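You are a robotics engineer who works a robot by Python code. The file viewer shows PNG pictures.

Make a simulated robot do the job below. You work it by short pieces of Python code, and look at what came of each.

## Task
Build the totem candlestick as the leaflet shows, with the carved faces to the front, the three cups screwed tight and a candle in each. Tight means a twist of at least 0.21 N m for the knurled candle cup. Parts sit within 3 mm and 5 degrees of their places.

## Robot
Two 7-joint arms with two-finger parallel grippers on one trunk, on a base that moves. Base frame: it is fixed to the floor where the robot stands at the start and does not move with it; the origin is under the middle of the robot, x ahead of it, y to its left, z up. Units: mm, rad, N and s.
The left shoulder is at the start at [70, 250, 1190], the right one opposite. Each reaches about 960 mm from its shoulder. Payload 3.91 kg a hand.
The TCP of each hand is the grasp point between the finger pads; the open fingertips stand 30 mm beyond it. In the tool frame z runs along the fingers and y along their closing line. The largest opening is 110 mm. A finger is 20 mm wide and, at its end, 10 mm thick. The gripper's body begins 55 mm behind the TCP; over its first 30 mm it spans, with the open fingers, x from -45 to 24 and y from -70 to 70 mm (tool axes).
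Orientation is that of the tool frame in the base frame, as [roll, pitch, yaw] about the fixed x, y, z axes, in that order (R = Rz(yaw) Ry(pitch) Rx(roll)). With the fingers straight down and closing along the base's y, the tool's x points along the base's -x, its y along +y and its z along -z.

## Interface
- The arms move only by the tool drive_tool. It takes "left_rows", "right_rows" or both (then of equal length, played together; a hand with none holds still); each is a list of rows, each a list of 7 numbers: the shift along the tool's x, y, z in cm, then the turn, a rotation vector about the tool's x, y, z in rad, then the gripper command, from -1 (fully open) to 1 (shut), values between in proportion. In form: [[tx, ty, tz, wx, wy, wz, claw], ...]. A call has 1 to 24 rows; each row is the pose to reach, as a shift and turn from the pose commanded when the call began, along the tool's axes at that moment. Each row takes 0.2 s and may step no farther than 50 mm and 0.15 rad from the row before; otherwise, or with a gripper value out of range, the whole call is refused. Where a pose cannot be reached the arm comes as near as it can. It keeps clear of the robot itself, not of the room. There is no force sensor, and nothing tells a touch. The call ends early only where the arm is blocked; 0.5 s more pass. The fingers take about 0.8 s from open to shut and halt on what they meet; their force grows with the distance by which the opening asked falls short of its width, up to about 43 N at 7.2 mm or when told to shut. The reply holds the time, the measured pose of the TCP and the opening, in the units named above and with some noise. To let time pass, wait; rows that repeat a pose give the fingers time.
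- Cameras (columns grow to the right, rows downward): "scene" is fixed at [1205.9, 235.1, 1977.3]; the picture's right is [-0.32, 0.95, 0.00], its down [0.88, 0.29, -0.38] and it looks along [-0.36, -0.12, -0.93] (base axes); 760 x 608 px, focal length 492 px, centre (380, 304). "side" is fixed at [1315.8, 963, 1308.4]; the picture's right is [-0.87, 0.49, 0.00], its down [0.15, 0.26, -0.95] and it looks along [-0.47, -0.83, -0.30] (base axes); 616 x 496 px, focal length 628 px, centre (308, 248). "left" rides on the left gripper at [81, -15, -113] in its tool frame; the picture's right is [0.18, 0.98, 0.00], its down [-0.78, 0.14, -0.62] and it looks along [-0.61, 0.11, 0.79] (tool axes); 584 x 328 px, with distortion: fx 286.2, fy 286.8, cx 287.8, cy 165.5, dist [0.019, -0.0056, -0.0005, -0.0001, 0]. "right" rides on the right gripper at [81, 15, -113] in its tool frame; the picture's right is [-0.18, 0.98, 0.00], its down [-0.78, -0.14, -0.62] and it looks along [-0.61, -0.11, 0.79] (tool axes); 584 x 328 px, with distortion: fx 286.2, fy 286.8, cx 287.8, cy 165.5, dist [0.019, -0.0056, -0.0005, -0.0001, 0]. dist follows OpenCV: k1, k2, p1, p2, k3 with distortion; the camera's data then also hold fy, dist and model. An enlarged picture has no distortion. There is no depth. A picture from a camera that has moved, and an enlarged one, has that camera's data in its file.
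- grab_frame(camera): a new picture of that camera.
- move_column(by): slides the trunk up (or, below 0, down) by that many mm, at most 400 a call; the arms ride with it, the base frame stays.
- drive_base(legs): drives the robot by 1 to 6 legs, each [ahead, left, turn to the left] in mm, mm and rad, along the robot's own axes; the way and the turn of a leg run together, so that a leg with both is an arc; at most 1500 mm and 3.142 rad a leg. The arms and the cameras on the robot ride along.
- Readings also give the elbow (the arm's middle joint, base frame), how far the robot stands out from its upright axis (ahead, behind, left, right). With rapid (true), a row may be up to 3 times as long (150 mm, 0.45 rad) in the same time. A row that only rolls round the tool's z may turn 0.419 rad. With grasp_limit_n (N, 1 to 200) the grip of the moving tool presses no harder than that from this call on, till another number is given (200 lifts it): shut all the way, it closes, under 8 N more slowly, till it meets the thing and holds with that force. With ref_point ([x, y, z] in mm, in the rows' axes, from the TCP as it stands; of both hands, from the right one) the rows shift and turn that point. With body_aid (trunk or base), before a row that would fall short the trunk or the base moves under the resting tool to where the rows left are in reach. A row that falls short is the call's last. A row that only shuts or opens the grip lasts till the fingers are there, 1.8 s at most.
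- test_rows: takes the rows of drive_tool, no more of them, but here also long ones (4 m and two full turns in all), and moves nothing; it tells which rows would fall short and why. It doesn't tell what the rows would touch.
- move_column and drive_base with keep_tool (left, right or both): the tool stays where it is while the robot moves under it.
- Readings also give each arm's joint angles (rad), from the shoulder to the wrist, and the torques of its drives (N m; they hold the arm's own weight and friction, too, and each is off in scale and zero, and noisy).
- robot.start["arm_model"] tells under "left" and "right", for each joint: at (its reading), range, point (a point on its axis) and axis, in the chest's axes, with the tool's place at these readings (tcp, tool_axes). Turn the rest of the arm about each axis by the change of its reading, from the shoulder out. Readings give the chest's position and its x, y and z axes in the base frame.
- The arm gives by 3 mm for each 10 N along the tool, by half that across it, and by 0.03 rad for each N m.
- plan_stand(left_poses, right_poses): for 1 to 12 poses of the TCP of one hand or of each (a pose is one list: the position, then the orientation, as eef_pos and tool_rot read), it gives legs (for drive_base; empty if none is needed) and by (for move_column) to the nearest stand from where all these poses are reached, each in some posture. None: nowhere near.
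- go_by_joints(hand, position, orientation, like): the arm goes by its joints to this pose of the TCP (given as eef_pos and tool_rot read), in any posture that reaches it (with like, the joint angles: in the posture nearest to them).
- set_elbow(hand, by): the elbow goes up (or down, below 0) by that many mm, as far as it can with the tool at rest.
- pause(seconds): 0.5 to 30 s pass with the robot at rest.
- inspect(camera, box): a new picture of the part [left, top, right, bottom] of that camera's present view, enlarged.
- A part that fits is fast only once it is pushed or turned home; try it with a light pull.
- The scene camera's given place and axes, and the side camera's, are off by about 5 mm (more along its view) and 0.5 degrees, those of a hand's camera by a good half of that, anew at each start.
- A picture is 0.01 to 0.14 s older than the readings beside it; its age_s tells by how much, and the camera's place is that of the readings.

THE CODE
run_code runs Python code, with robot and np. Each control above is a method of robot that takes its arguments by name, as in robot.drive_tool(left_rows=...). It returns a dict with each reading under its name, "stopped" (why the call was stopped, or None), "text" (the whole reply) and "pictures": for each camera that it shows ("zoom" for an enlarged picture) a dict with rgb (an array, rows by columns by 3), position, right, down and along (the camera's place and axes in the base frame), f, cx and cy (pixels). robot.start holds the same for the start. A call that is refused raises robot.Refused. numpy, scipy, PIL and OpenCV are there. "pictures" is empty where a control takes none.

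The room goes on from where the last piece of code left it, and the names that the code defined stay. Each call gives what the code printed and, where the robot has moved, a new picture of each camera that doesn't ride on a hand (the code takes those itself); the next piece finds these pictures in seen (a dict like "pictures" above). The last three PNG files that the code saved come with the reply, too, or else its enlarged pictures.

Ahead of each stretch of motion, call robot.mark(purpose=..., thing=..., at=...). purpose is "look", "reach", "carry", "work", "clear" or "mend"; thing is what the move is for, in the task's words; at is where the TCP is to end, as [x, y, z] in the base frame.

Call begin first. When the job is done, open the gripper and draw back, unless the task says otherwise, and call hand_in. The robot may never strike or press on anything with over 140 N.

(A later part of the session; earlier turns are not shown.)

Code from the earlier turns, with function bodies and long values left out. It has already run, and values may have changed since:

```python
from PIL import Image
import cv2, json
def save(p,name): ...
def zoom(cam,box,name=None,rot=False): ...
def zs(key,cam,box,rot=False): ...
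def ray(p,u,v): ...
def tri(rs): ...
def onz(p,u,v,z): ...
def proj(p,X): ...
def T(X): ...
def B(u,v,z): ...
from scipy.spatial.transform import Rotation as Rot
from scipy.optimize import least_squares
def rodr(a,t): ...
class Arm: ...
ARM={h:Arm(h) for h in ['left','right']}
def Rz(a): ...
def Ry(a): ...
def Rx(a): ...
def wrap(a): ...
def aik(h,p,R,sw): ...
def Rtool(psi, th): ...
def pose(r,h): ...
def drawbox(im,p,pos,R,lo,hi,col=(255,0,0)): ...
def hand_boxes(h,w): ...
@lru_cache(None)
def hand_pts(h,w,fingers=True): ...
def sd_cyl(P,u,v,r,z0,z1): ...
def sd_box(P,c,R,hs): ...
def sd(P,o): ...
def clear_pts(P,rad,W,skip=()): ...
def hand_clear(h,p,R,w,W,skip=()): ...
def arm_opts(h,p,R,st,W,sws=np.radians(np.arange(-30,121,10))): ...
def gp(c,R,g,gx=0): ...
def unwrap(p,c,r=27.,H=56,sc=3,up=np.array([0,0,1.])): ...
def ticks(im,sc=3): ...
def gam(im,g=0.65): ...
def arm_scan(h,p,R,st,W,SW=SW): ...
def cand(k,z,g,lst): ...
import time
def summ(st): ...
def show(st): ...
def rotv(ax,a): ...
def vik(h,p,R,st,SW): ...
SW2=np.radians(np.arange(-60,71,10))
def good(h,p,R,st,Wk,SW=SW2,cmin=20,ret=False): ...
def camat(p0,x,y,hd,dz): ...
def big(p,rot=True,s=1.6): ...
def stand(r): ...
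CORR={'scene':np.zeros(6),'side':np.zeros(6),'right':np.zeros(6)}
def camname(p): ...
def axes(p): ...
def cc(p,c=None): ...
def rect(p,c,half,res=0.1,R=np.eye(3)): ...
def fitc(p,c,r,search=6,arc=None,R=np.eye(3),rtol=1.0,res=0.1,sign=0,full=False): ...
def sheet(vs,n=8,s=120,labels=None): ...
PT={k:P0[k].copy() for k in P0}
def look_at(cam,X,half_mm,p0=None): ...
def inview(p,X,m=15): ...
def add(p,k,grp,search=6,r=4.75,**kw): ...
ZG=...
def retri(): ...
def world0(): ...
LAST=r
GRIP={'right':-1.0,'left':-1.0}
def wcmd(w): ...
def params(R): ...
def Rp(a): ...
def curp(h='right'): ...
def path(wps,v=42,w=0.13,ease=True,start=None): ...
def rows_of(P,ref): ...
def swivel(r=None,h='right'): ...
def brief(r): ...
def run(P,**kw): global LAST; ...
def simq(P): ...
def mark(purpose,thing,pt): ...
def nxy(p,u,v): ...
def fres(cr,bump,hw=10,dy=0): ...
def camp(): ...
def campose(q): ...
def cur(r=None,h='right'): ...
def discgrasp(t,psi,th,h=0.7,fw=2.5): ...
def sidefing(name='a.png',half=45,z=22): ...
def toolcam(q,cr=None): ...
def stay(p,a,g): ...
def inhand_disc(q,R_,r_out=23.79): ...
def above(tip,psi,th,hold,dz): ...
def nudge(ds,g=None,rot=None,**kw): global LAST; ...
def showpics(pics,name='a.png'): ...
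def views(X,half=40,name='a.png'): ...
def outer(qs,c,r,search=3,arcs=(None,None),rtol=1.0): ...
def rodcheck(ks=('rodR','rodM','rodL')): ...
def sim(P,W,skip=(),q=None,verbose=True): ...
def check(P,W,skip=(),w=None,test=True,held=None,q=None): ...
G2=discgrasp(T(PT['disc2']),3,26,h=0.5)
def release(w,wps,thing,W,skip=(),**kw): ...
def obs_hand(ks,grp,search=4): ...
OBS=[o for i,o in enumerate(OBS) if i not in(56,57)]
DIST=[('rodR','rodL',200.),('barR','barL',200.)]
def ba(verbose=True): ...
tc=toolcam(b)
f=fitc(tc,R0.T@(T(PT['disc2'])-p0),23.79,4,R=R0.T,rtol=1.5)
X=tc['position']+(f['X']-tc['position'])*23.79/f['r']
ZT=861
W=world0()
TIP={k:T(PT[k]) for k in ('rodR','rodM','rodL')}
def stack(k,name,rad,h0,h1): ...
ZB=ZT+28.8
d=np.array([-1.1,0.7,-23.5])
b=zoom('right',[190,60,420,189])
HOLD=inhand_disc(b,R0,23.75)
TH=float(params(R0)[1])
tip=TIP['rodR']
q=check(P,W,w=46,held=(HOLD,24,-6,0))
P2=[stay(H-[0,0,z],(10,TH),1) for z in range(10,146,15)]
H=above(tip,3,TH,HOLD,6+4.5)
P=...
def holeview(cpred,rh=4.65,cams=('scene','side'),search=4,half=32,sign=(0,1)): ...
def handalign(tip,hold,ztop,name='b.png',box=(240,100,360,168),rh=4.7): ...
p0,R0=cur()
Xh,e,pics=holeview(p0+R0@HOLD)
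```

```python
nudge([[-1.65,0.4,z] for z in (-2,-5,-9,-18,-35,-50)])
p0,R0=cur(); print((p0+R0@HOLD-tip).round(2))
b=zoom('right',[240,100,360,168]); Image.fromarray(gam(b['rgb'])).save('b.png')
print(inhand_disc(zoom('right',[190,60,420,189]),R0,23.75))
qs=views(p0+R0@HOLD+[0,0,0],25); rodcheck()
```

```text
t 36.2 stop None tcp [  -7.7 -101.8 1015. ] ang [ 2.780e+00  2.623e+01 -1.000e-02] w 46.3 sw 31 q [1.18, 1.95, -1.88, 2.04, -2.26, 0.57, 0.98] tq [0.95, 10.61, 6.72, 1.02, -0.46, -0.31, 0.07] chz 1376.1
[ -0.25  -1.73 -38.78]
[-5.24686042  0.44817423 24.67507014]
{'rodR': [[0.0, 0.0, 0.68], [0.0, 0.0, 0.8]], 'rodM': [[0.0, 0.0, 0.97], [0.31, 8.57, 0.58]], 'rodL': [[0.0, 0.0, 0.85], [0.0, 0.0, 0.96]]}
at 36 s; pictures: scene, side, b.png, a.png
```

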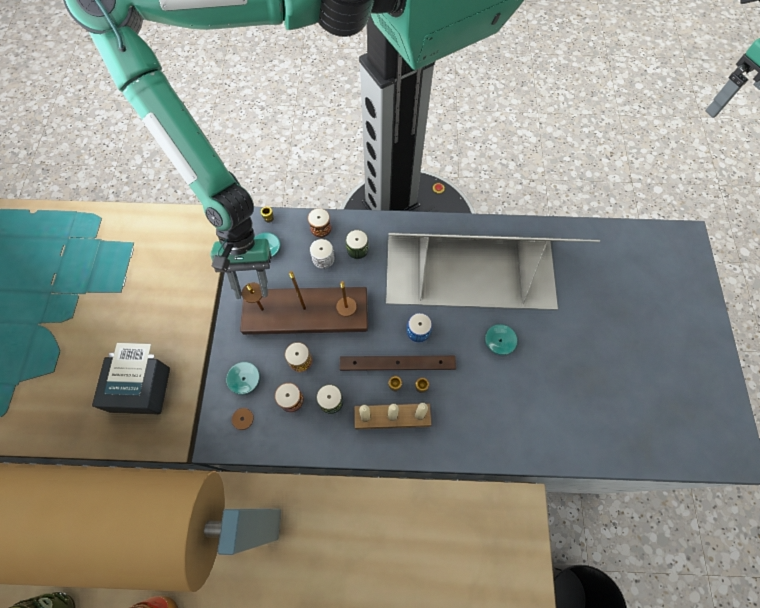

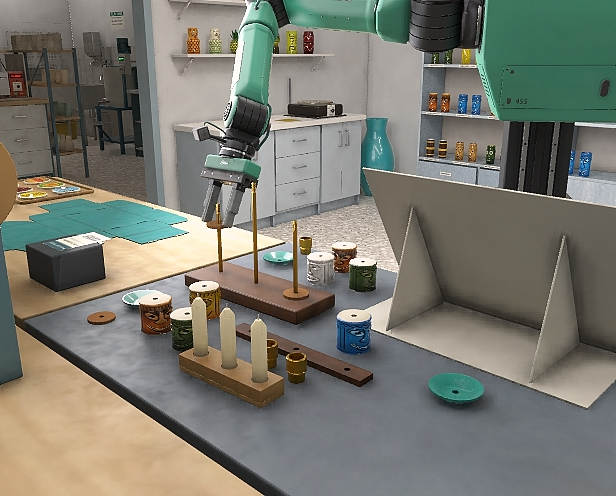

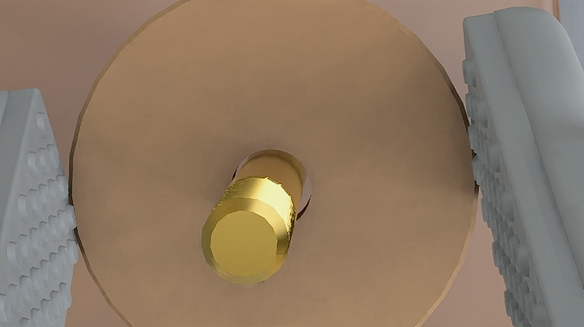

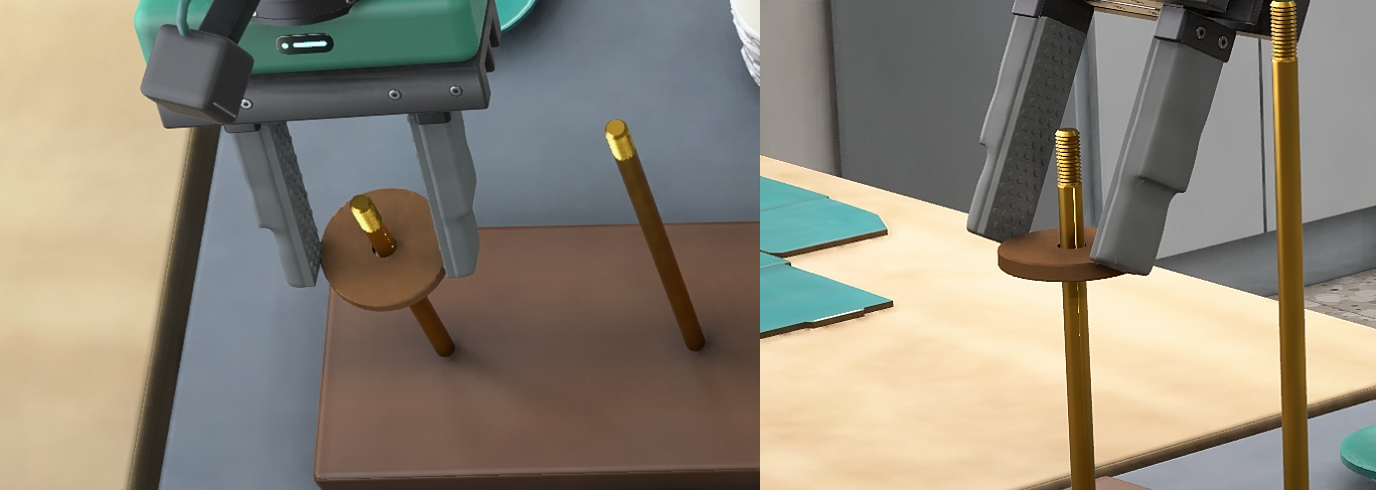

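```python
nudge([[0,0.2,z] for z in (-22,-52,-78,-90,-93.8)])
p0,a0=curp(); print(p0+cur()[1]@HOLD)
stack('rodR','discR',24,0,6)
t=T(PT['disc1']); g0=GRIP['right']; GRIP['right']=wcmd(66)
for psi,psi2 in [(10,10),(25,25),(35,25),(25,40),(25,-15),(-15,-15)]:
    print('---',psi,psi2)
    G1=discgrasp(t,psi,42,h=0.3,fw=1.5)
    P=path([(p0+[-6,0,50],(3,26),None),(p0+[2,0,150],(3,26),None),(np.array([120,-125,1075.]),(psi*0.6,34),None),(G1+[-5,0,110],(psi,42),None),(G1,(psi,42),None)])
    q=check(P,W,skip=('disc1','board','discR'),test=False)
    H=above(TIP['rodM'],psi2,42,HOLD,10)
    P=path([(G1+[0,0,100],(psi,42),None),(np.array([120,-70,1110.]),((psi+psi2)/2,42),None),(H+[0,0,12],(psi2,42),None),(H-[0,0,198],(psi2,42),None)],start=(G1,np.array([psi,42,0])))
    check(P,W,skip=('disc1','board'),w=46,q=q)
GRIP['right']=g0
```

```text
t 37.5 stop None tcp [  -8.  -100.7  921.7] ang [ 2.8  26.08  0.14] w 46.8 sw 41 q [1.27, 1.76, -2.2, 1.88, -2.63, 0.44, 1.36] tq [2.12, 8.76, 6.19, 0.94, -0.24, -0.1, 0.02] chz 1376.1
[  -1.80732272 -100.74244313  897.63190565]
--- 10 10
14 rows; hand clearance 14.2 rodR at row 0; [14, 21, 28, 29, 40, 69, 78, 98, 111, 88, 59, 42, 36, 25]
arm clearance (np.float64(48.2), 'rodR', 13) joint margin (np.float64(0.33), 5, 0) max step 0.34 err 0.0001 min q6 0.08 end q [0.65, 1.31, -1.43, 1.03, -1.02, 0.09, -0.34] elbow [-160. -173. 1281.]
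17 rows; hand clearance 4.8 rodM at row 15; [45, 54, 73, 96, 119, 109, 89, 72, 56, 33, 20, 18, 18, 18, 18, 4, 4]
arm clearance (np.float64(61.9), 'rodR', 0) joint margin (np.float64(0.0), 2, 16) max step 0.49 err 0.4434 min q6 0.08 end q [2.47, 2.57, -2.57, 2.04, -2.69, 0.81, 0.33] elbow [-470. -173. 1108.]
--- 25 25
14 rows; hand clearance 14.2 rodR at row 0; [14, 21, 28, 29, 40, 68, 80, 102, 113, 89, 60, 43, 35, 25]
arm clearance (np.float64(68.5), 'rodR', 13) joint margin (np.float64(0.33), 5, 0) max step 0.42 err 0.0001 min q6 0.30 end q [0.8, 1.28, -1.67, 0.89, 0.07, 0.34, -1.55] elbow [-147. -161. 1283.]
17 rows; hand clearance 4.8 rodM at row 15; [40, 54, 72, 96, 119, 118, 94, 73, 52, 27, 19, 18, 18, 18, 18, 4, 4]
arm clearance (np.float64(67.5), 'rodM', 16) joint margin (np.float64(0.0), 3, 14) max step 0.39 err 0.4583 min q6 0.30 end q [2.03, 2.02, -2.57, 1.99, -2.86, 0.36, 0.98] elbow [-356. -267. 1288.]
--- 35 25
14 rows; hand clearance 14.2 rodR at row 0; [14, 21, 28, 29, 39, 66, 83, 107, 115, 91, 62, 43, 29, 20]
arm clearance (np.float64(78.0), 'rodR', 0) joint margin (np.float64(0.33), 5, 0) max step 0.41 err 0.0001 min q6 0.45 end q [0.89, 1.23, -1.85, 0.75, 0.21, 0.56, -1.73] elbow [-133. -145. 1277.]
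17 rows; hand clearance 4.8 rodM at row 15; [36, 55, 74, 97, 120, 122, 99, 75, 52, 27, 18, 18, 18, 18, 18, 4, 4]
arm clearance (np.float64(67.5), 'rodM', 16) joint margin (np.float64(0.0), 3, 15) max step 0.36 err 0.4583 min q6 0.36 end q [2.03, 2.02, -2.57, 1.99, -2.86, 0.36, 0.98] elbow [-356. -267. 1288.]
--- 25 40
14 rows; hand clearance 14.2 rodR at row 0; [14, 21, 28, 29, 40, 68, 80, 102, 113, 89, 60, 43, 35, 25]
arm clearance (np.float64(68.5), 'rodR', 13) joint margin (np.float64(0.33), 5, 0) max step 0.42 err 0.0001 min q6 0.30 end q [0.8, 1.28, -1.67, 0.89, 0.07, 0.34, -1.55] elbow [-147. -161. 1283.]
17 rows; hand clearance 4.8 rodM at row 15; [40, 54, 72, 95, 118, 120, 99, 78, 50, 22, 18, 18, 18, 18, 16, 4, 4]
arm clearance (np.float64(55.6), 'rodR', 16) joint margin (np.float64(0.0), 3, 15) max step 0.46 err 0.3217 min q6 0.09 end q [1.85, 1.85, -2.57, 1.89, -2.86, 0.09, 0.92] elbow [-303. -262. 1333.]
--- 25 -15
14 rows; hand clearance 14.2 rodR at row 0; [14, 21, 28, 29, 40, 68, 80, 102, 113, 89, 60, 43, 35, 25]
arm clearance (np.float64(68.5), 'rodR', 13) joint margin (np.float64(0.33), 5, 0) max step 0.42 err 0.0001 min q6 0.30 end q [0.8, 1.28, -1.67, 0.89, 0.07, 0.34, -1.55] elbow [-147. -161. 1283.]
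17 rows; hand clearance 4.8 rodM at row 15; [40, 54, 73, 96, 120, 111, 89, 67, 48, 40, 23, 18, 18, 18, 18, 4, 4]
arm clearance (np.float64(83.5), 'rodR', 0) joint margin (np.float64(0.0), 5, 13) max step 0.56 err 0.3218 min q6 0.30 end q [1.43, 1.43, -2.5, 2.08, -2.86, 1.09, 2.34] elbow [-164. -190. 1351.]
--- -15 -15
14 rows; hand clearance 11.0 brown2 at row 13; [14, 21, 28, 29, 41, 68, 78, 99, 110, 90, 66, 42, 20, 11]
arm clearance (np.float64(36.5), 'rodR', 13) joint margin (np.float64(0.22), 5, 13) max step 0.16 err 0.0001 min q6 0.38 end q [0.98, 1.28, -1.83, 1.14, -2.64, 0.38, 1.73] elbow [-135. -154. 1298.]
17 rows; hand clearance 4.8 rodM at row 15; [27, 52, 78, 98, 101, 103, 82, 58, 45, 41, 23, 18, 18, 18, 18, 4, 4]
arm clearance (np.float64(49.9), 'rodR', 0) joint margin (np.float64(0.0), 5, 12) max step 0.14 err 0.3204 min q6 0.41 end q [1.16, 1.46, -2.21, 2.08, -2.86, 1.09, 2.28] elbow [-177. -199. 1343.]
at 38 s; pictures: scene, side
```

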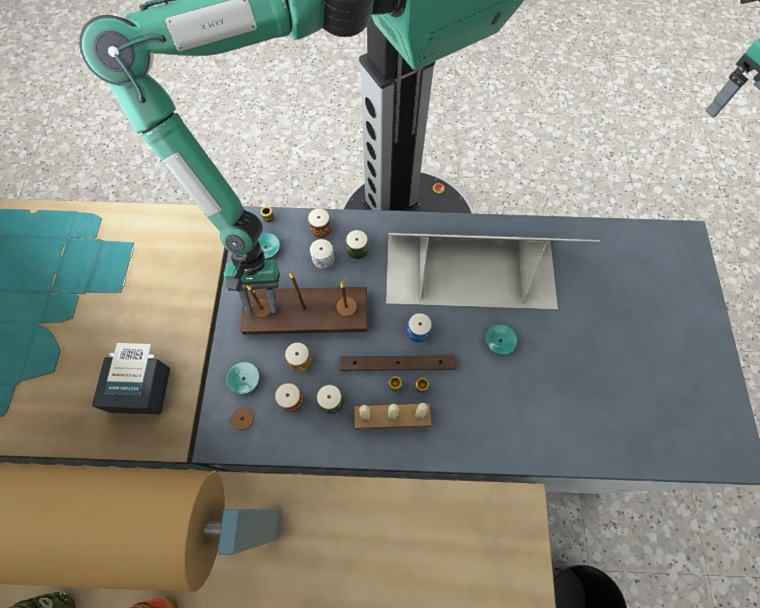

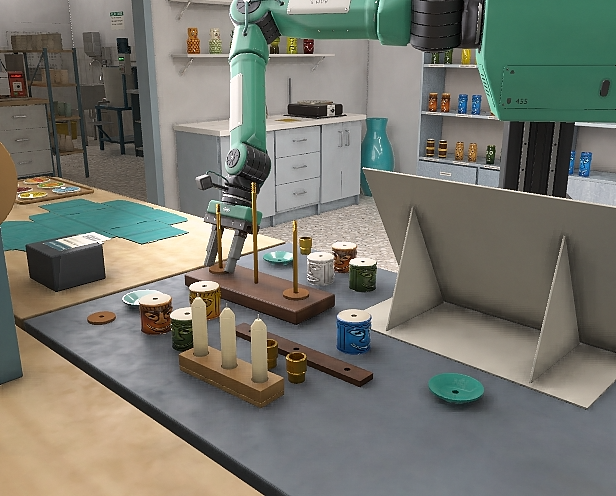

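```python
qs=views(p0+cur()[1]@HOLD,25); rodcheck(('rodL','rodM'))
st0=stand(LAST); sws=np.radians([-40,-30,-20,-10,0,10,20])
for z in (1180,1230,1280,1376):
  for psi in (0,):
    for nm,pp in (('hi',above(TIP['rodM'],psi,42,HOLD,10)),('lo',above(TIP['rodM'],psi,42,HOLD,-188)),('d1',discgrasp(t,psi+15,42))):
        ok,q,cl=good('right',pp,Rtool(psi+(15 if nm=='d1' else 0),42),(st0[0],st0[1],st0[2],z),W,sws,ret=True)
        print(z,psi,nm,' | '.join('%s c%d'%(' '.join('%.1f'%x for x in qq[[0,1,2,4,5]]),c_) for qq,c_ in zip(q,cl)))
```

```text
{'rodL': [[0.36, 0.0, 0.84], [0.0, 0.0, 0.95]], 'rodM': [[0.0, 0.0, 0.95], [0.31, 2.45, 0.56]]}
1180 0 hi -0.4 1.0 1.1 -2.1 1.8 c37 | -0.8 1.1 1.3 -2.0 1.7 c86 | -1.1 1.1 1.5 -2.0 1.5 c139 | -1.5 1.1 1.8 -2.0 1.4 c173 | -1.8 1.1 2.0 -1.9 1.2 c173 | -2.1 1.0 2.1 -1.9 1.0 c173 | -2.3 0.9 2.2 -1.9 0.9 c173
1180 0 lo -0.6 0.6 0.7 -2.6 1.4 c-73 | -0.7 0.7 0.7 -2.6 1.3 c-26 | -0.8 0.8 0.8 -2.6 1.2 c24 | -1.0 0.9 0.8 -2.6 1.1 c78 | -1.2 1.0 0.9 -2.6 1.0 c89 | -1.5 1.1 1.1 -2.6 1.0 c89 | -1.9 1.2 1.4 -2.7 0.9 c89
1180 0 d1 -0.1 1.0 0.5 -2.1 1.1 c-12 | -0.2 1.1 0.5 -2.0 1.0 c19 | -0.3 1.2 0.4 -1.9 0.9 c30 | -0.4 1.2 0.4 -1.8 0.8 c35 | -0.5 1.3 0.4 -1.7 0.7 c40 | -0.8 1.4 0.5 -1.6 0.5 c43 | -1.8 1.5 1.4 -1.4 0.4 c46
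1230 0 hi -0.5 0.9 1.0 -2.2 1.7 c49 | -0.7 1.0 1.1 -2.2 1.6 c99 | -1.0 1.1 1.3 -2.1 1.5 c155 | -1.3 1.1 1.5 -2.1 1.3 c173 | -1.7 1.1 1.7 -2.1 1.2 c173 | -2.0 1.0 1.9 -2.1 1.0 c173 | -2.2 1.0 2.1 -2.1 0.9 c173
1230 0 lo -0.6 0.5 0.6 -2.7 1.3 c-35 | -0.7 0.7 0.6 -2.7 1.2 c7 | -0.8 0.8 0.6 -2.7 1.1 c54 | -0.9 0.9 0.6 -2.7 1.1 c89 | -1.1 1.0 0.7 -2.7 1.0 c89 | -1.3 1.1 0.8 -2.8 0.9 c89 | -1.7 1.2 1.0 -2.8 0.9 c89
1230 0 d1 -0.1 0.9 0.5 -2.1 1.0 c12 | -0.1 1.0 0.4 -2.0 0.9 c20 | -0.2 1.1 0.3 -1.9 0.8 c27 | -0.3 1.2 0.3 -1.8 0.7 c33 | -0.4 1.3 0.2 -1.7 0.6 c39 | -0.4 1.4 0.1 -1.6 0.5 c43 | -0.5 1.5 0.0 -1.4 0.4 c47
1280 0 hi -0.5 0.8 0.9 -2.4 1.6 c67 | -0.7 0.9 1.0 -2.3 1.5 c117 | -0.9 1.0 1.1 -2.3 1.4 c173 | -1.2 1.0 1.2 -2.3 1.3 c173 | -1.5 1.1 1.4 -2.3 1.1 c173 | -1.8 1.1 1.7 -2.3 1.0 c173 | -2.2 1.0 1.9 -2.3 0.9 c173
1280 0 lo -0.6 0.5 0.6 -2.8 1.2 c5 | -0.7 0.6 0.5 -2.8 1.1 c44 | -0.8 0.7 0.5 -2.8 1.0 c86 | -0.9 0.9 0.5 -2.8 1.0 c89 | -1.0 1.0 0.5 -2.8 0.9 c89 | -1.2 1.1 0.6 -2.9 0.9 c89 | -1.4 1.3 0.7 -3.0 0.9 c89
1280 0 d1 -0.0 0.9 0.4 -2.1 0.9 c8 | -0.1 1.0 0.3 -2.0 0.8 c16 | -0.2 1.0 0.2 -1.9 0.7 c24 | -0.2 1.1 0.1 -1.8 0.6 c32 | -0.2 1.2 0.0 -1.7 0.5 c39 | -0.2 1.3 -0.2 -1.6 0.4 c44 | -0.0 1.4 -0.5 -1.4 0.3 c48
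1376 0 hi -0.6 0.6 0.7 -2.6 1.4 c123 | -0.7 0.7 0.7 -2.6 1.3 c169 | -0.8 0.8 0.8 -2.5 1.2 c173 | -1.0 0.9 0.8 -2.6 1.1 c173 | -1.2 1.0 0.9 -2.6 1.0 c173 | -1.5 1.1 1.1 -2.6 1.0 c173 | -1.9 1.2 1.4 -2.7 0.9 c173
1376 0 lo -0.6 0.4 0.5 -2.9 0.9 c86 | -0.6 0.5 0.4 -2.9 0.9 c89 | -0.7 0.7 0.3 -2.9 0.9 c89 | -0.8 0.8 0.3 -3.0 0.8 c89 | -0.8 0.9 0.2 -3.1 0.8 c89 | -0.8 1.1 0.1 -3.1 0.8 c89 | -0.9 1.2 0.1 3.1 0.8 c89
1376 0 d1 0.0 0.8 0.3 -2.0 0.7 c5 | 0.0 0.9 0.2 -1.9 0.7 c14 | -0.0 1.0 0.1 -1.8 0.6 c23 | -0.0 1.0 -0.1 -1.7 0.5 c31 | 0.0 1.1 -0.3 -1.5 0.4 c38 | 0.1 1.2 -0.5 -1.4 0.3 c43 | 0.2 1.3 -0.8 -1.1 0.3 c48
at 38 s; pictures: a.png
```

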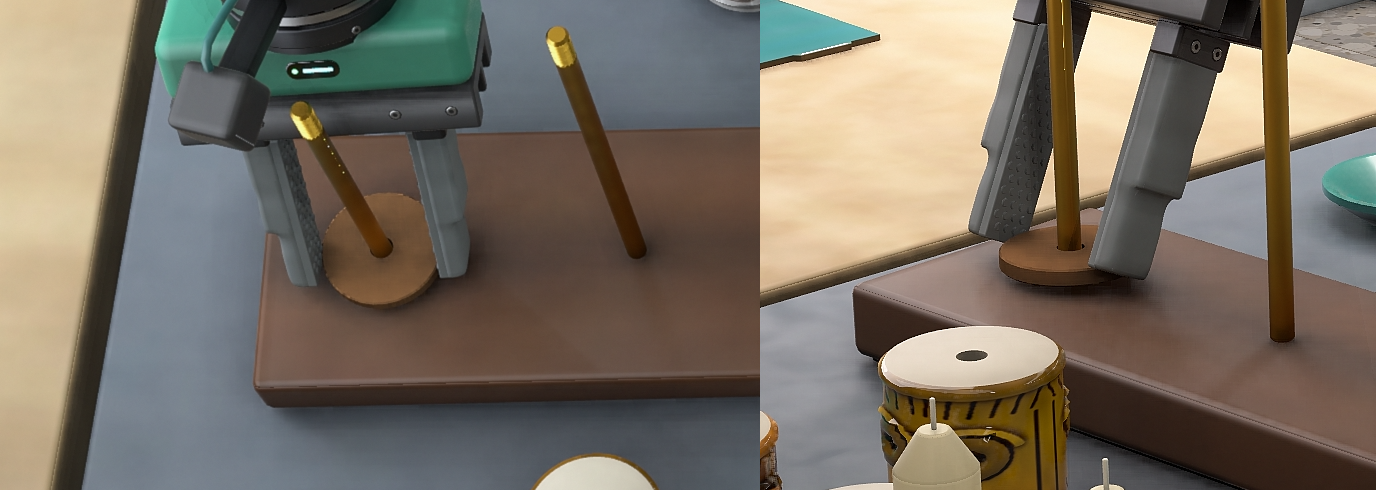

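```python
def simst(P,W,st,q,skip=()):
    Rc=Rz(np.radians(st[2])); c=np.array([st[0],st[1],st[3]]); A=ARM['right']; q=np.array(q)
    best=(1e9,None); mg=(1e9,0); dq=0; emax=0; t=np.linspace(0,1,8)[:,None]; rad=np.r_[np.full(8,62),np.linspace(55,46,8)]; q6=9
    for i,(p,R,g,_) in enumerate(P):
        q0=q; q,e=A.ik(Rc.T@(p-c),Rc.T@R,q,iters=12); emax=max(emax,e); dq=max(dq,np.abs(q-q0).max()); q6=min(q6,q[5])
        pts=A.fk(q)[2]@Rc.T+c; S,E,Wr=pts[1],pts[3],pts[5]
        x=clear_pts(np.vstack([S+(E-S)*t,E+(Wr-E)*t]),rad,W,skip); best=min(best,(int(x[0]),x[1]))
        m=np.minimum(q-A.rng[:,0],A.rng[:,1]-q); mg=min(mg,(float(round(m.min(),2)),int(m.argmin())+1))
    return q,'c%d%s m%.2f/j%d dq%.2f q6 %.2f%s'%(*best,*mg,dq,q6,' ERR' if emax>0.003 else '')
def seq(start,keys):
    out=[]; s=start
    for name,wps in keys:
        out.append((name,path([(np.array(p,float),a,None) for p,a in wps],start=s))); s=(np.array(wps[-1][0],float),np.array(list(wps[-1][1])+[0.]))
    return out
def totg(k,psi,th,z=36): t=T(PT[k]); return gp([t[0],t[1],ZT+z],Rtool(psi,th),17)
def totp(rod,th,zb,z=36,psi=0): t=TIP[rod]; return gp([t[0],t[1],zb+z],Rtool(psi,th),17)
up=lambda p,z: np.array([p[0],p[1],z])
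t=T(PT['disc1']); G1=discgrasp(t,20,42,h=0.3,fw=1.5); H=above(TIP['rodM'],10,42,HOLD,10); L1=H-[0,0,198]
Gg=totg('green1',88,27); Pg=totp('rodR',27,ZB+6); Gw=totg('white',-26,42); Pw=totp('rodM',42,ZB+6); G2=totg('green2',10,27); P2=totp('rodL',27,ZB+6)
S1=(p0+[2,0,150],np.array([3,26,0.]))
SEQ=seq(S1,[('disc1',[([120,-125,1075],(12,34)),(up(G1,1000),(20,42)),(G1,(20,42))]),
 ('midplace',[(up(G1,1000),(20,42)),([120,-70,1110],(15,42)),(H+[0,0,12],(10,42)),(L1,(10,42))]),
 ('green1',[(L1+[-60,0,70],(10,42)),([-130,20,1030],(45,32)),(up(Gg,990),(88,27)),(Gg,(88,27))]),
 ('gplace',[(up(Gg,1000),(88,27)),([-110,0,1080],(40,27)),(up(Pg,1100),(0,27)),(Pg,(0,27))]),
 ('white',[(Pg+[-50,0,70],(0,30)),(up(Gw,1000)+[-10,0,0],(-26,42)),(Gw,(-26,42))]),
 ('wplace',[(up(Gw,1050),(-20,42)),(up(Pw,1155),(0,42)),(Pw,(0,42))]),
 ('green2',[(up(Pw,1140),(0,42)),(up(G2,1050),(10,27)),(G2,(10,27))]),
 ('g2place',[(up(G2,1020),(10,27)),(up(P2,1100),(0,27)),(P2,(0,27))])])
Wt={k:W[k] for k in ['stand','rodR','rodM','rodL','can1','brown1']}
qn=sim(path([(S1[0],(3,26),None)]),W,verbose=False)
for hd in (30,20,10,0):
  for z in (1200,1260,1320,1376):
    st=(st0[0],st0[1],hd,z); q=qn.copy()
    for f in np.linspace(0,1,8):
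        stf=(st0[0],st0[1],30+(hd-30)*f,1376+(z-1376)*f); q,_=simst([stay(S1[0],S1[1],0)],Wt,stf,q)
    o=[]
    for n,P in SEQ:
        q,s=simst(P,Wt,st,q); o.append(n+': '+s)
    print(hd,z,' | '.join(o))
```

```text
30 1200 disc1: c55rodR m0.41/j4 dq0.13 q6 0.39 | midplace: c65rodR m0.10/j4 dq0.18 q6 0.44 | green1: c103rodM m0.00/j4 dq0.47 q6 0.14 ERR | gplace: c78rodR m0.00/j4 dq0.34 q6 -0.41 ERR | white: c59brown1 m0.00/j2 dq0.35 q6 -1.52 ERR | wplace: c86brown1 m0.00/j2 dq0.37 q6 -1.46 ERR | green2: c48rodM m0.07/j4 dq0.20 q6 -0.76 | g2place: c58stand m0.02/j2 dq0.26 q6 -0.71
30 1260 disc1: c59rodR m0.40/j4 dq0.18 q6 0.27 | midplace: c71rodR m0.00/j5 dq0.18 q6 0.31 ERR | green1: c103rodM m0.00/j4 dq0.22 q6 -0.12 ERR | gplace: c78rodR m0.00/j2 dq0.31 q6 -0.30 ERR | white: c78brown1 m0.00/j4 dq0.36 q6 0.39 ERR | wplace: c86brown1 m0.00/j4 dq0.21 q6 0.84 ERR | green2: c6rodM m0.03/j5 dq0.17 q6 0.85 | g2place: c17rodM m0.12/j4 dq0.13 q6 0.91
30 1320 disc1: c62rodR m0.43/j4 dq0.31 q6 0.22 | midplace: c69rodM m0.00/j3 dq0.31 q6 0.23 ERR | green1: c94rodM m0.00/j3 dq0.16 q6 0.26 ERR | gplace: c78rodR m0.02/j4 dq0.17 q6 0.32 | white: c100rodR m0.00/j3 dq0.37 q6 0.52 ERR | wplace: c89rodM m0.00/j3 dq0.25 q6 0.86 ERR | green2: c31rodM m0.00/j5 dq0.17 q6 0.59 ERR | g2place: c44rodM m0.15/j4 dq0.14 q6 0.63
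30 1376 disc1: c62rodR m0.47/j4 dq0.36 q6 0.22 | midplace: c76rodM m0.00/j3 dq0.43 q6 0.22 ERR | green1: c95rodM m0.00/j3 dq0.18 q6 0.31 ERR | gplace: c78rodR m0.09/j4 dq0.18 q6 0.36 | white: c100rodR m0.00/j3 dq0.75 q6 0.61 ERR | wplace: c83rodM m0.00/j3 dq0.29 q6 0.84 ERR | green2: c44rodM m0.00/j3 dq0.33 q6 0.45 ERR | g2place: c57rodM m0.15/j5 dq0.14 q6 0.49
20 1200 disc1: c52rodR m0.46/j4 dq0.12 q6 0.54 | midplace: c60rodR m0.15/j4 dq0.16 q6 0.58 | green1: c103rodM m0.00/j4 dq0.22 q6 0.68 ERR | gplace: c78rodR m0.01/j4 dq0.13 q6 0.81 | white: c66brown1 m0.00/j4 dq0.37 q6 0.78 ERR | wplace: c83brown1 m0.00/j4 dq0.21 q6 0.97 ERR | green2: c-8rodM m0.13/j4 dq0.14 q6 0.99 | g2place: c-4rodM m0.22/j4 dq0.13 q6 1.19
20 1260 disc1: c54rodR m0.45/j4 dq0.15 q6 0.42 | midplace: c65rodR m0.00/j5 dq0.16 q6 0.45 ERR | green1: c103rodM m0.02/j5 dq0.23 q6 0.54 | gplace: c78rodR m0.03/j4 dq0.12 q6 0.72 | white: c96brown1 m0.00/j4 dq0.34 q6 0.69 ERR | wplace: c88rodM m0.00/j4 dq0.19 q6 0.92 ERR | green2: c1rodM m0.13/j4 dq0.15 q6 0.93 | g2place: c11rodM m0.22/j4 dq0.13 q6 0.96
20 1320 disc1: c54rodR m0.47/j4 dq0.19 q6 0.35 | midplace: c68rodR m0.00/j5 dq0.20 q6 0.36 ERR | green1: c104rodM m0.00/j5 dq0.23 q6 0.49 ERR | gplace: c78rodR m0.07/j4 dq0.12 q6 0.64 | white: c100rodR m0.00/j4 dq0.31 q6 0.68 ERR | wplace: c89rodM m0.00/j4 dq0.28 q6 0.88 ERR | green2: c32rodM m0.00/j5 dq0.18 q6 0.54 ERR | g2place: c46rodM m0.22/j3 dq0.14 q6 0.58
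20 1376 disc1: c52rodR m0.51/j4 dq0.26 q6 0.33 | midplace: c68rodR m0.00/j5 dq0.27 q6 0.33 ERR | green1: c106rodM m0.00/j5 dq0.25 q6 0.40 ERR | gplace: c78rodR m0.14/j4 dq0.13 q6 0.55 | white: c100rodR m0.00/j3 dq0.28 q6 0.61 ERR | wplace: c91rodM m0.00/j3 dq0.31 q6 0.87 ERR | green2: c31rodM m0.00/j5 dq0.16 q6 0.55 ERR | g2place: c45rodM m0.26/j5 dq0.15 q6 0.58
10 1200 disc1: c45rodR m0.54/j4 dq0.13 q6 0.67 | midplace: c52rodR m0.24/j4 dq0.14 q6 0.71 | green1: c103rodM m0.06/j4 dq0.20 q6 0.89 | gplace: c78rodR m0.11/j4 dq0.10 q6 1.01 | white: c89brown1 m0.00/j4 dq0.29 q6 1.06 ERR | wplace: c88rodM m0.00/j4 dq0.18 q6 1.08 ERR | green2: c-12rodM m0.23/j4 dq0.15 q6 1.11 | g2place: c-6rodM m0.34/j4 dq0.14 q6 1.16
10 1260 disc1: c45rodR m0.53/j4 dq0.15 q6 0.56 | midplace: c55rodR m0.14/j5 dq0.15 q6 0.59 | green1: c103rodM m0.10/j4 dq0.21 q6 0.79 | gplace: c78rodR m0.12/j4 dq0.10 q6 0.89 | white: c98brown1 m0.00/j4 dq0.29 q6 0.94 ERR | wplace: c88rodM m0.00/j4 dq0.18 q6 0.98 ERR | green2: c-2rodM m0.21/j5 dq0.16 q6 0.91 | g2place: c8rodM m0.34/j4 dq0.14 q6 0.95
10 1320 disc1: c44rodR m0.55/j4 dq0.19 q6 0.48 | midplace: c57rodR m0.00/j5 dq0.19 q6 0.50 ERR | green1: c103rodM m0.00/j5 dq0.23 q6 0.68 ERR | gplace: c78rodR m0.16/j4 dq0.11 q6 0.77 | white: c98brown1 m0.00/j4 dq0.29 q6 0.83 ERR | wplace: c88rodM m0.00/j4 dq0.20 q6 0.88 ERR | green2: c22rodM m0.02/j5 dq0.16 q6 0.60 | g2place: c37rodM m0.35/j3 dq0.15 q6 0.63
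10 1376 disc1: c40rodR m0.59/j4 dq0.24 q6 0.46 | midplace: c56rodR m0.00/j5 dq0.25 q6 0.45 ERR | green1: c103rodM m0.00/j5 dq0.23 q6 0.60 ERR | gplace: c78rodR m0.21/j4 dq0.12 q6 0.78 | white: c99brown1 m0.00/j5 dq0.30 q6 0.80 ERR | wplace: c89rodM m0.00/j3 dq0.22 q6 0.86 ERR | green2: c25rodM m0.00/j5 dq0.17 q6 0.55 ERR | g2place: c41rodM m0.34/j5 dq0.16 q6 0.58
0 1200 disc1: c36rodR m0.65/j4 dq0.15 q6 0.75 | midplace: c43rodR m0.36/j4 dq0.16 q6 0.78 | green1: c103rodM m0.16/j4 dq0.17 q6 0.97 | gplace: c78rodR m0.22/j4 dq0.10 q6 1.09 | white: c93brown1 m0.00/j4 dq0.25 q6 1.15 ERR | wplace: c88rodM m0.00/j4 dq0.17 q6 1.13 ERR | green2: c-19rodM m0.34/j4 dq0.17 q6 1.09 | g2place: c-11rodM m0.43/j6 dq0.15 q6 1.12
0 1260 disc1: c34rodR m0.64/j4 dq0.17 q6 0.66 | midplace: c44rodR m0.24/j5 dq0.17 q6 0.68 | green1: c103rodM m0.19/j4 dq0.19 q6 0.88 | gplace: c78rodR m0.23/j4 dq0.10 q6 0.96 | white: c97brown1 m0.00/j5 dq0.26 q6 1.02 ERR | wplace: c88rodM m0.00/j4 dq0.17 q6 1.02 ERR | green2: c-10rodM m0.27/j5 dq0.18 q6 0.93 | g2place: c1rodM m0.48/j4 dq0.16 q6 0.96
0 1320 disc1: c30rodR m0.53/j4 dq0.20 q6 0.60 | midplace: c44rodR m0.10/j5 dq0.20 q6 0.61 | green1: c103rodM m0.11/j5 dq0.20 q6 0.77 | gplace: c78rodR m0.26/j4 dq0.11 q6 0.80 | white: c97brown1 m0.00/j5 dq0.27 q6 0.89 ERR | wplace: c88rodM m0.00/j5 dq0.17 q6 0.88 ERR | green2: c9rodM m0.11/j5 dq0.18 q6 0.67 | g2place: c24rodM m0.46/j3 dq0.17 q6 0.70
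0 1376 disc1: c34rodR m0.00/j2 dq1.86 q6 0.58 ERR | midplace: c453stand m0.00/j1 dq1.12 q6 0.88 ERR | green1: c460stand m0.00/j1 dq1.00 q6 0.90 ERR | gplace: c470brown1 m0.00/j1 dq0.96 q6 0.99 ERR | white: c470brown1 m0.00/j1 dq0.74 q6 1.20 ERR | wplace: c470brown1 m0.00/j1 dq0.79 q6 1.22 ERR | green2: c470brown1 m0.00/j1 dq0.73 q6 1.28 ERR | g2place: c470brown1 m0.00/j1 dq0.56 q6 1.36 ERR
at 38 s; pictures: none, as the robot has not moved
```

```python
t0=time.time(); out=[]
keys={'d1':(G1,Rtool(20,42)),'mh':(H,Rtool(10,42)),'ml':(L1,Rtool(10,42)),'g1':(Gg,Rtool(88,27)),'pR':(Pg,Rtool(0,27)),'w':(Gw,Rtool(-26,42)),'wh':(up(Gw,1050),Rtool(-20,42)),'pw':(Pw,Rtool(0,42)),'g2':(G2,Rtool(10,27)),'pL':(P2,Rtool(0,27))}
def good2(p,R,st):
    a=vik('right',p,R,st,SW2)
    if a is None: return 0
    q,S,E,Wr,L=a; rng=ARM['right'].rng
    ok=(np.minimum(q-rng[:,0],rng[:,1]-q).min(1)>0.2)&(q[:,1]<1.4)&(q[:,5]>0.35)
    if ok.any():
        t=np.linspace(0,1,8)[None,:,None]; P=np.concatenate([S+(E-S)[:,None]*t,E[:,None]+(Wr-E)[:,None]*t],1); rad=np.r_[np.full(8,62),np.linspace(55,46,8)]
        cl=np.min([(sd(P.reshape(-1,3),o).reshape(len(SW2),-1)-rad).min(1) for o in Wt.values()]+[(P[...,2]-rad-915).min(1)],0); ok&=cl>20
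    return int(ok.sum())
for u in (-600,-650,-700,-750):
  for v in (50,125,200,300):
    for hd in (-20,-10,0,10,20,30):
      for z in (1220,1300,1376):
        st=(u-0.062*(305-v),v,hd,z); g={k:good2(*x,st) for k,x in keys.items()}
        out.append((sum(min(x,5)+3*(x>0) for x in g.values()),sum(min(x,5)+3*(x>0) for k,x in g.items() if k not in('d1','g2')),st,g))
print(time.time()-t0)
for o in sorted(out,key=lambda o:-o[0])[:12]: print(o[0],np.round(o[2]),o[3])
print()
for o in sorted(out,key=lambda o:(-o[1],-o[0]))[:8]: print(o[1],np.round(o[2]),o[3])
print()
for o in sorted([o for o in out if o[2][3]==1376],key=lambda o:(-o[1],-o[0]))[:6]: print(o[1],np.round(o[2]),o[3])
```

```text
2.515519142150879
73 [-616.   50.   10. 1220.] {'d1': 7, 'mh': 7, 'ml': 4, 'g1': 6, 'pR': 7, 'w': 2, 'wh': 5, 'pw': 4, 'g2': 3, 'pL': 8}
71 [-611.  125.  -10. 1220.] {'d1': 11, 'mh': 11, 'ml': 7, 'g1': 8, 'pR': 7, 'w': 4, 'wh': 7, 'pw': 6, 'g2': 0, 'pL': 9}
71 [-666.   50.    0. 1220.] {'d1': 11, 'mh': 9, 'ml': 6, 'g1': 8, 'pR': 7, 'w': 4, 'wh': 6, 'pw': 6, 'g2': 0, 'pL': 9}
71 [-661.  125.    0. 1220.] {'d1': 11, 'mh': 10, 'ml': 6, 'g1': 7, 'pR': 7, 'w': 4, 'wh': 5, 'pw': 5, 'g2': 0, 'pL': 8}
71 [-716.   50.   10. 1220.] {'d1': 11, 'mh': 8, 'ml': 5, 'g1': 7, 'pR': 7, 'w': 4, 'wh': 5, 'pw': 5, 'g2': 0, 'pL': 9}
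70 [-666.   50.   10. 1220.] {'d1': 9, 'mh': 7, 'ml': 5, 'g1': 6, 'pR': 7, 'w': 4, 'wh': 4, 'pw': 5, 'g2': 0, 'pL': 8}
70 [-666.   50.   20. 1220.] {'d1': 8, 'mh': 6, 'ml': 4, 'g1': 6, 'pR': 6, 'w': 2, 'wh': 3, 'pw': 5, 'g2': 1, 'pL': 7}
70 [-711.  125.   10. 1220.] {'d1': 11, 'mh': 9, 'ml': 6, 'g1': 7, 'pR': 7, 'w': 4, 'wh': 4, 'pw': 5, 'g2': 0, 'pL': 8}
69 [-616.   50.  -10. 1220.] {'d1': 11, 'mh': 10, 'ml': 6, 'g1': 8, 'pR': 8, 'w': 3, 'wh': 4, 'pw': 6, 'g2': 0, 'pL': 9}
69 [-616.   50.    0. 1220.] {'d1': 9, 'mh': 9, 'ml': 4, 'g1': 7, 'pR': 7, 'w': 3, 'wh': 5, 'pw': 6, 'g2': 0, 'pL': 9}
68 [-716.   50.   20. 1220.] {'d1': 10, 'mh': 7, 'ml': 5, 'g1': 6, 'pR': 6, 'w': 3, 'wh': 3, 'pw': 5, 'g2': 0, 'pL': 7}
66 [-766.   50.   30. 1220.] {'d1': 10, 'mh': 6, 'ml': 4, 'g1': 5, 'pR': 6, 'w': 3, 'wh': 3, 'pw': 4, 'g2': 0, 'pL': 7}

64 [-607.  200.  -20. 1220.] {'d1': 0, 'mh': 11, 'ml': 8, 'g1': 8, 'pR': 8, 'w': 5, 'wh': 7, 'pw': 7, 'g2': 0, 'pL': 10}
64 [-661.  125.  -20. 1220.] {'d1': 0, 'mh': 11, 'ml': 8, 'g1': 9, 'pR': 9, 'w': 5, 'wh': 6, 'pw': 7, 'g2': 0, 'pL': 8}
64 [-661.  125.  -10. 1220.] {'d1': 0, 'mh': 11, 'ml': 7, 'g1': 8, 'pR': 8, 'w': 5, 'wh': 6, 'pw': 7, 'g2': 0, 'pL': 10}
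64 [-657.  200.  -20. 1220.] {'d1': 0, 'mh': 11, 'ml': 8, 'g1': 8, 'pR': 9, 'w': 5, 'wh': 8, 'pw': 8, 'g2': 0, 'pL': 10}
64 [-657.  200.  -10. 1220.] {'d1': 0, 'mh': 10, 'ml': 7, 'g1': 8, 'pR': 7, 'w': 5, 'wh': 6, 'pw': 7, 'g2': 0, 'pL': 9}
64 [-716.   50.  -10. 1220.] {'d1': 0, 'mh': 10, 'ml': 7, 'g1': 8, 'pR': 9, 'w': 5, 'wh': 6, 'pw': 7, 'g2': 0, 'pL': 8}
64 [-716.   50.    0. 1220.] {'d1': 0, 'mh': 9, 'ml': 7, 'g1': 8, 'pR': 9, 'w': 5, 'wh': 6, 'pw': 7, 'g2': 0, 'pL': 9}
64 [-711.  125.  -10. 1220.] {'d1': 0, 'mh': 11, 'ml': 8, 'g1': 8, 'pR': 9, 'w': 6, 'wh': 7, 'pw': 7, 'g2': 0, 'pL': 9}

62 [-761.  125.  -10. 1376.] {'d1': 0, 'mh': 9, 'ml': 6, 'g1': 10, 'pR': 9, 'w': 3, 'wh': 5, 'pw': 5, 'g2': 0, 'pL': 7}
61 [-707.  200.  -20. 1376.] {'d1': 0, 'mh': 10, 'ml': 7, 'g1': 10, 'pR': 10, 'w': 2, 'wh': 5, 'pw': 5, 'g2': 0, 'pL': 8}
61 [-766.   50.    0. 1376.] {'d1': 0, 'mh': 8, 'ml': 4, 'g1': 10, 'pR': 9, 'w': 4, 'wh': 6, 'pw': 4, 'g2': 0, 'pL': 8}
61 [-757.  200.  -10. 1376.] {'d1': 0, 'mh': 10, 'ml': 7, 'g1': 10, 'pR': 10, 'w': 2, 'wh': 5, 'pw': 5, 'g2': 0, 'pL': 9}
61 [-750.  300.  -20. 1376.] {'d1': 0, 'mh': 11, 'ml': 8, 'g1': 10, 'pR': 11, 'w': 2, 'wh': 5, 'pw': 8, 'g2': 0, 'pL': 9}
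60 [-711.  125.  -10. 1376.] {'d1': 0, 'mh': 8, 'ml': 4, 'g1': 10, 'pR': 9, 'w': 3, 'wh': 5, 'pw': 4, 'g2': 0, 'pL': 8}
at 38 s; pictures: none, as the robot has not moved
```

```python
for st in [(-640,125,-5,1260),(-660,125,0,1250),(-670,150,-5,1250),(-630,150,-10,1250),(-690,125,0,1250),(-680,80,0,1250),(-690,150,-10,1250)]:
    q=qn.copy()
    for f in np.linspace(0,1,10):
        stf=np.array(st0)+(np.array(st)-st0)*f*[1,1,1,0]; q,_=simst([stay(S1[0],S1[1],0)],Wt,stf,q)
    for f in np.linspace(0,1,10):
        stf=np.array(st,float); stf[3]=st0[3]+(st[3]-st0[3])*f; q,s0=simst([stay(S1[0],S1[1],0)],Wt,stf,q)
    o=[]
    for n,P in SEQ[:6]:
        q,s=simst(P,Wt,st,q); o.append(n+': '+s)
    print(st,s0,' | '.join(o))
```

```text
(-640, 125, -5, 1260) c160rodM m0.66/j6 dq0.02 q6 1.35 disc1: c48rodR m0.50/j4 dq0.19 q6 0.61 | midplace: c59rodR m0.22/j5 dq0.18 q6 0.64 | green1: c103rodM m0.23/j5 dq0.14 q6 0.87 | gplace: c78rodR m0.43/j4 dq0.13 q6 0.90 | white: c97brown1 m0.12/j6 dq0.23 q6 1.13 | wplace: c88rodM m0.15/j6 dq0.16 q6 1.20
(-660, 125, 0, 1250) c160rodM m0.65/j6 dq0.02 q6 1.35 disc1: c50rodR m0.55/j4 dq0.18 q6 0.62 | midplace: c60rodR m0.24/j5 dq0.17 q6 0.65 | green1: c103rodM m0.25/j5 dq0.15 q6 0.89 | gplace: c78rodR m0.42/j4 dq0.13 q6 0.92 | white: c97brown1 m0.11/j6 dq0.23 q6 1.14 | wplace: c88rodM m0.14/j6 dq0.16 q6 1.20
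(-670, 150, -5, 1250) c160rodM m0.69/j6 dq0.02 q6 1.32 disc1: c58rodR m0.00/j1 dq1.79 q6 0.72 ERR | midplace: c446brown1 m0.00/j1 dq0.72 q6 1.29 ERR | green1: c446brown1 m0.00/j1 dq0.78 q6 1.23 ERR | gplace: c446brown1 m0.00/j1 dq0.77 q6 1.24 ERR | white: c446brown1 m0.00/j1 dq0.56 q6 1.45 ERR | wplace: c446brown1 m0.00/j1 dq0.53 q6 1.47 ERR
(-630, 150, -10, 1250) c160rodM m0.67/j6 dq0.02 q6 1.34 disc1: c37rodR m0.34/j4 dq0.21 q6 0.65 | midplace: c49rodR m0.25/j5 dq0.20 q6 0.67 | green1: c103rodM m0.27/j5 dq0.15 q6 0.90 | gplace: c78rodR m0.46/j4 dq0.13 q6 0.92 | white: c97brown1 m0.16/j6 dq0.23 q6 1.11 | wplace: c88rodM m0.19/j6 dq0.17 q6 1.16
(-690, 125, 0, 1250) c160rodM m0.68/j6 dq0.02 q6 1.33 disc1: c19rodR m0.00/j4 dq0.77 q6 0.67 ERR | midplace: c450brown1 m0.00/j1 dq1.41 q6 1.26 ERR | green1: c450brown1 m0.00/j1 dq0.77 q6 1.15 ERR | gplace: c450brown1 m0.00/j1 dq0.84 q6 1.16 ERR | white: c450brown1 m0.00/j1 dq0.54 q6 1.41 ERR | wplace: c450brown1 m0.00/j1 dq0.58 q6 1.42 ERR
(-680, 80, 0, 1250) c160rodM m0.64/j6 dq0.02 q6 1.37 disc1: c44rodR m0.30/j4 dq0.21 q6 0.62 | midplace: c56rodR m0.26/j5 dq0.19 q6 0.65 | green1: c103rodM m0.27/j5 dq0.14 q6 0.89 | gplace: c78rodR m0.52/j4 dq0.14 q6 0.92 | white: c97brown1 m0.14/j6 dq0.22 q6 1.15 | wplace: c88rodM m0.18/j6 dq0.16 q6 1.20
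(-690, 150, -10, 1250) c160rodM m0.71/j6 dq0.02 q6 1.30 disc1: c13rodR m0.40/j4 dq0.34 q6 0.64 ERR | midplace: c16rodR m0.39/j5 dq0.30 q6 0.66 ERR | green1: c103rodM m0.39/j5 dq0.18 q6 0.77 | gplace: c78rodR m0.48/j3 dq0.13 q6 0.79 | white: c97brown1 m0.44/j3 dq0.27 q6 0.86 | wplace: c88rodM m0.46/j3 dq0.18 q6 0.92
at 38 s; pictures: none, as the robot has not moved
```

```python
p0,a0=curp()
release(66,[(p0+[-6,0,50],(3,26),None),(p0+[0,-1,140],(4,27),None),(np.array([70,-120,1085.]),(8,31),None)],'second wooden disc',W,skip=('discR','board'))
vs=obs_hand(['disc1','dish2','yellow','brown2'],'r7')
mark('reach','third wooden disc (step to the stand for the tall rod)',cur()[0])
LAST=robot.drive_base(legs=[[-87,-168,-0.611]],keep_tool='right'); brief(LAST); print(np.round(stand(LAST),1))
assert not LAST['stopped']
LAST=robot.move_column(by=float(round(1260-LAST['chest position'][2])),keep_tool='right'); brief(LAST); print(np.round(stand(LAST),1), T(LAST['left_eef_pos']))
Image.fromarray(sheet(vs,6,150)).save('b.png')
```

```text
8 rows; hand clearance 10.5 rodR at row 0; [10, 13, 18, 28, 28, 35, 62, 73]
arm clearance (np.float64(60.7), 'rodR', 0) joint margin (np.float64(0.24), 5, 0) max step 0.15 err 0.0001 min q6 0.44 end q [1.12, 1.93, -1.63, 1.9, -1.9, 0.57, 0.58] elbow [-322. -266. 1429.]
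t 40.0 stop None tcp [  69.7 -118.  1084.9] ang [ 8.43 30.91 -0.18] w 65.3 sw 25 q [1.12, 1.94, -1.64, 1.9, -1.9, 0.56, 0.57] tq [1.99, 12.1, 8.34, -0.82, -0.43, -0.85, 0.1] chz 1379.8
disc1 not in view
60 dish2 [0.35 1.05 0.  ] 4.65 0.009
61 yellow [0.29 0.9  0.  ] 4.66 0.006
brown2 not in view
t 45.4 stop None tcp [  71.5 -117.4 1085. ] ang [ 8.48 30.97 -0.1 ] w 65.3 sw -3 q [1.31, 0.64, -1.51, 1.53, -2.15, 1.05, 0.78] tq [18.47, 3.2, 9.53, 1.94, -0.66, -0.57, 0.11] chz 1378.0
[-643.4  120.4   -4.7 1378. ]
t 47.9 stop None tcp [  70.9 -117.2 1085.2] ang [ 8.53 31.01 -0.12] w 65.3 sw -5 q [1.48, 0.66, -1.45, 1.58, -2.0, 1.22, 0.74] tq [18.57, 1.22, 9.74, 0.42, -0.67, -0.74, 0.04] chz 1257.4
[-644.6  119.9   -4.7 1257.4] [ -41.8994872   330.86851312 1216.2       ]
at 48 s; pictures: scene, side, b.png
```

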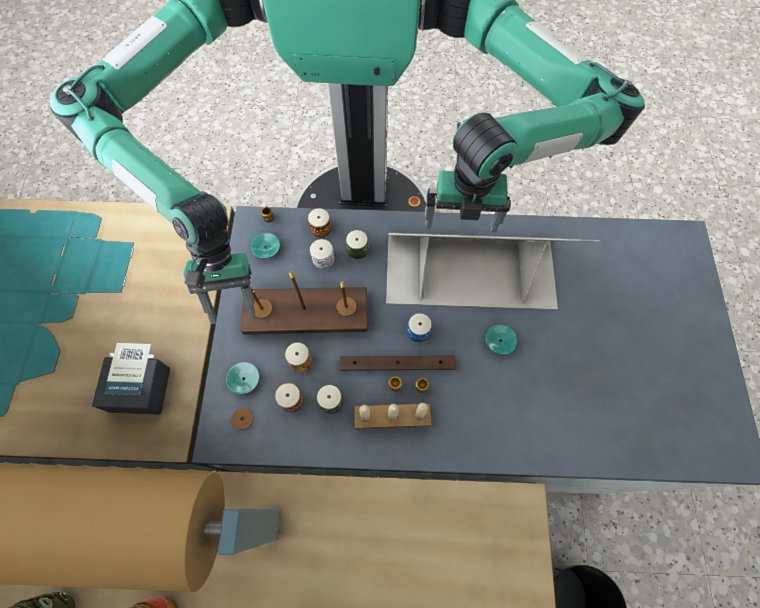

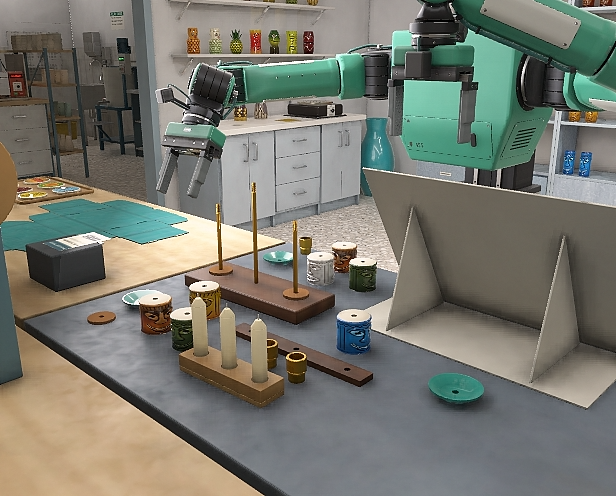

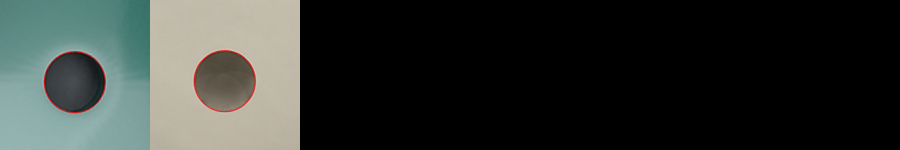

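```python
W['lefthand']=('c',-42,331,110,1180,1500)
HD=np.array([-4.8,0.4,24.3]); t=T(PT['disc1']); G1=t-Rtool(18,42)@HD
P=path([(G1+[-25,0,130],(17,41),None),(G1+[0,0,20],(18,42),None)])
q=check(P,W); print(hand_clear('right',G1,Rtool(18,42),66,W,skip=('disc1',)))
mark('reach','third wooden disc',G1); run(P)
p0,R0=cur(); b=zoom('right',[190,60,420,189]); save(b,'b.png')
def seen_disc(q,pred,r_=23.75,**kw):
    p0,R0=cur(); tc=toolcam(q); f=fitc(tc,R0.T@(pred-p0),r_,4,R=R0.T,rtol=1.5,**kw); return tc['position']+(f['X']-tc['position'])*r_/f['r']
X=seen_disc(b,t); print(X,'move by',R0@(X-HD),'BA',G1-p0)
vs=obs_hand(['disc1'],'r8')
```

```text
8 rows; hand clearance 14.5 disc1 at row 7; [79, 89, 108, 97, 68, 44, 27, 14]
arm clearance (np.float64(52.6), 'rodR', 7) joint margin (np.float64(0.54), 4, 7) max step 0.17 err 0.0001 min q6 0.63 end q [1.23, 0.24, -1.36, 0.58, -1.78, 0.63, -0.12] elbow [-236. -243. 1131.]
every row is in reach
(np.float64(23.038852740878383), 'dish2')
t 50.6 stop None tcp [ 240.7 -135.6  908.4] ang [18.24 42.1  -0.27] w 65.3 sw -11 q [1.23, 0.26, -1.35, 0.62, -1.81, 0.64, -0.08] tq [22.32, 1.41, 5.54, 2.2, 0.03, -1.06, 0.04] chz 1257.4
[-19.4869835    0.73495151  38.50816223] move by [ -1.17903223  -0.81237122 -20.38728738] BA [ -0.74059851   0.57258486 -20.14471334]
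62 disc1 [-0.8  -0.73  0.  ] 4.66 0.006
at 51 s; pictures: scene, side, b.png
```

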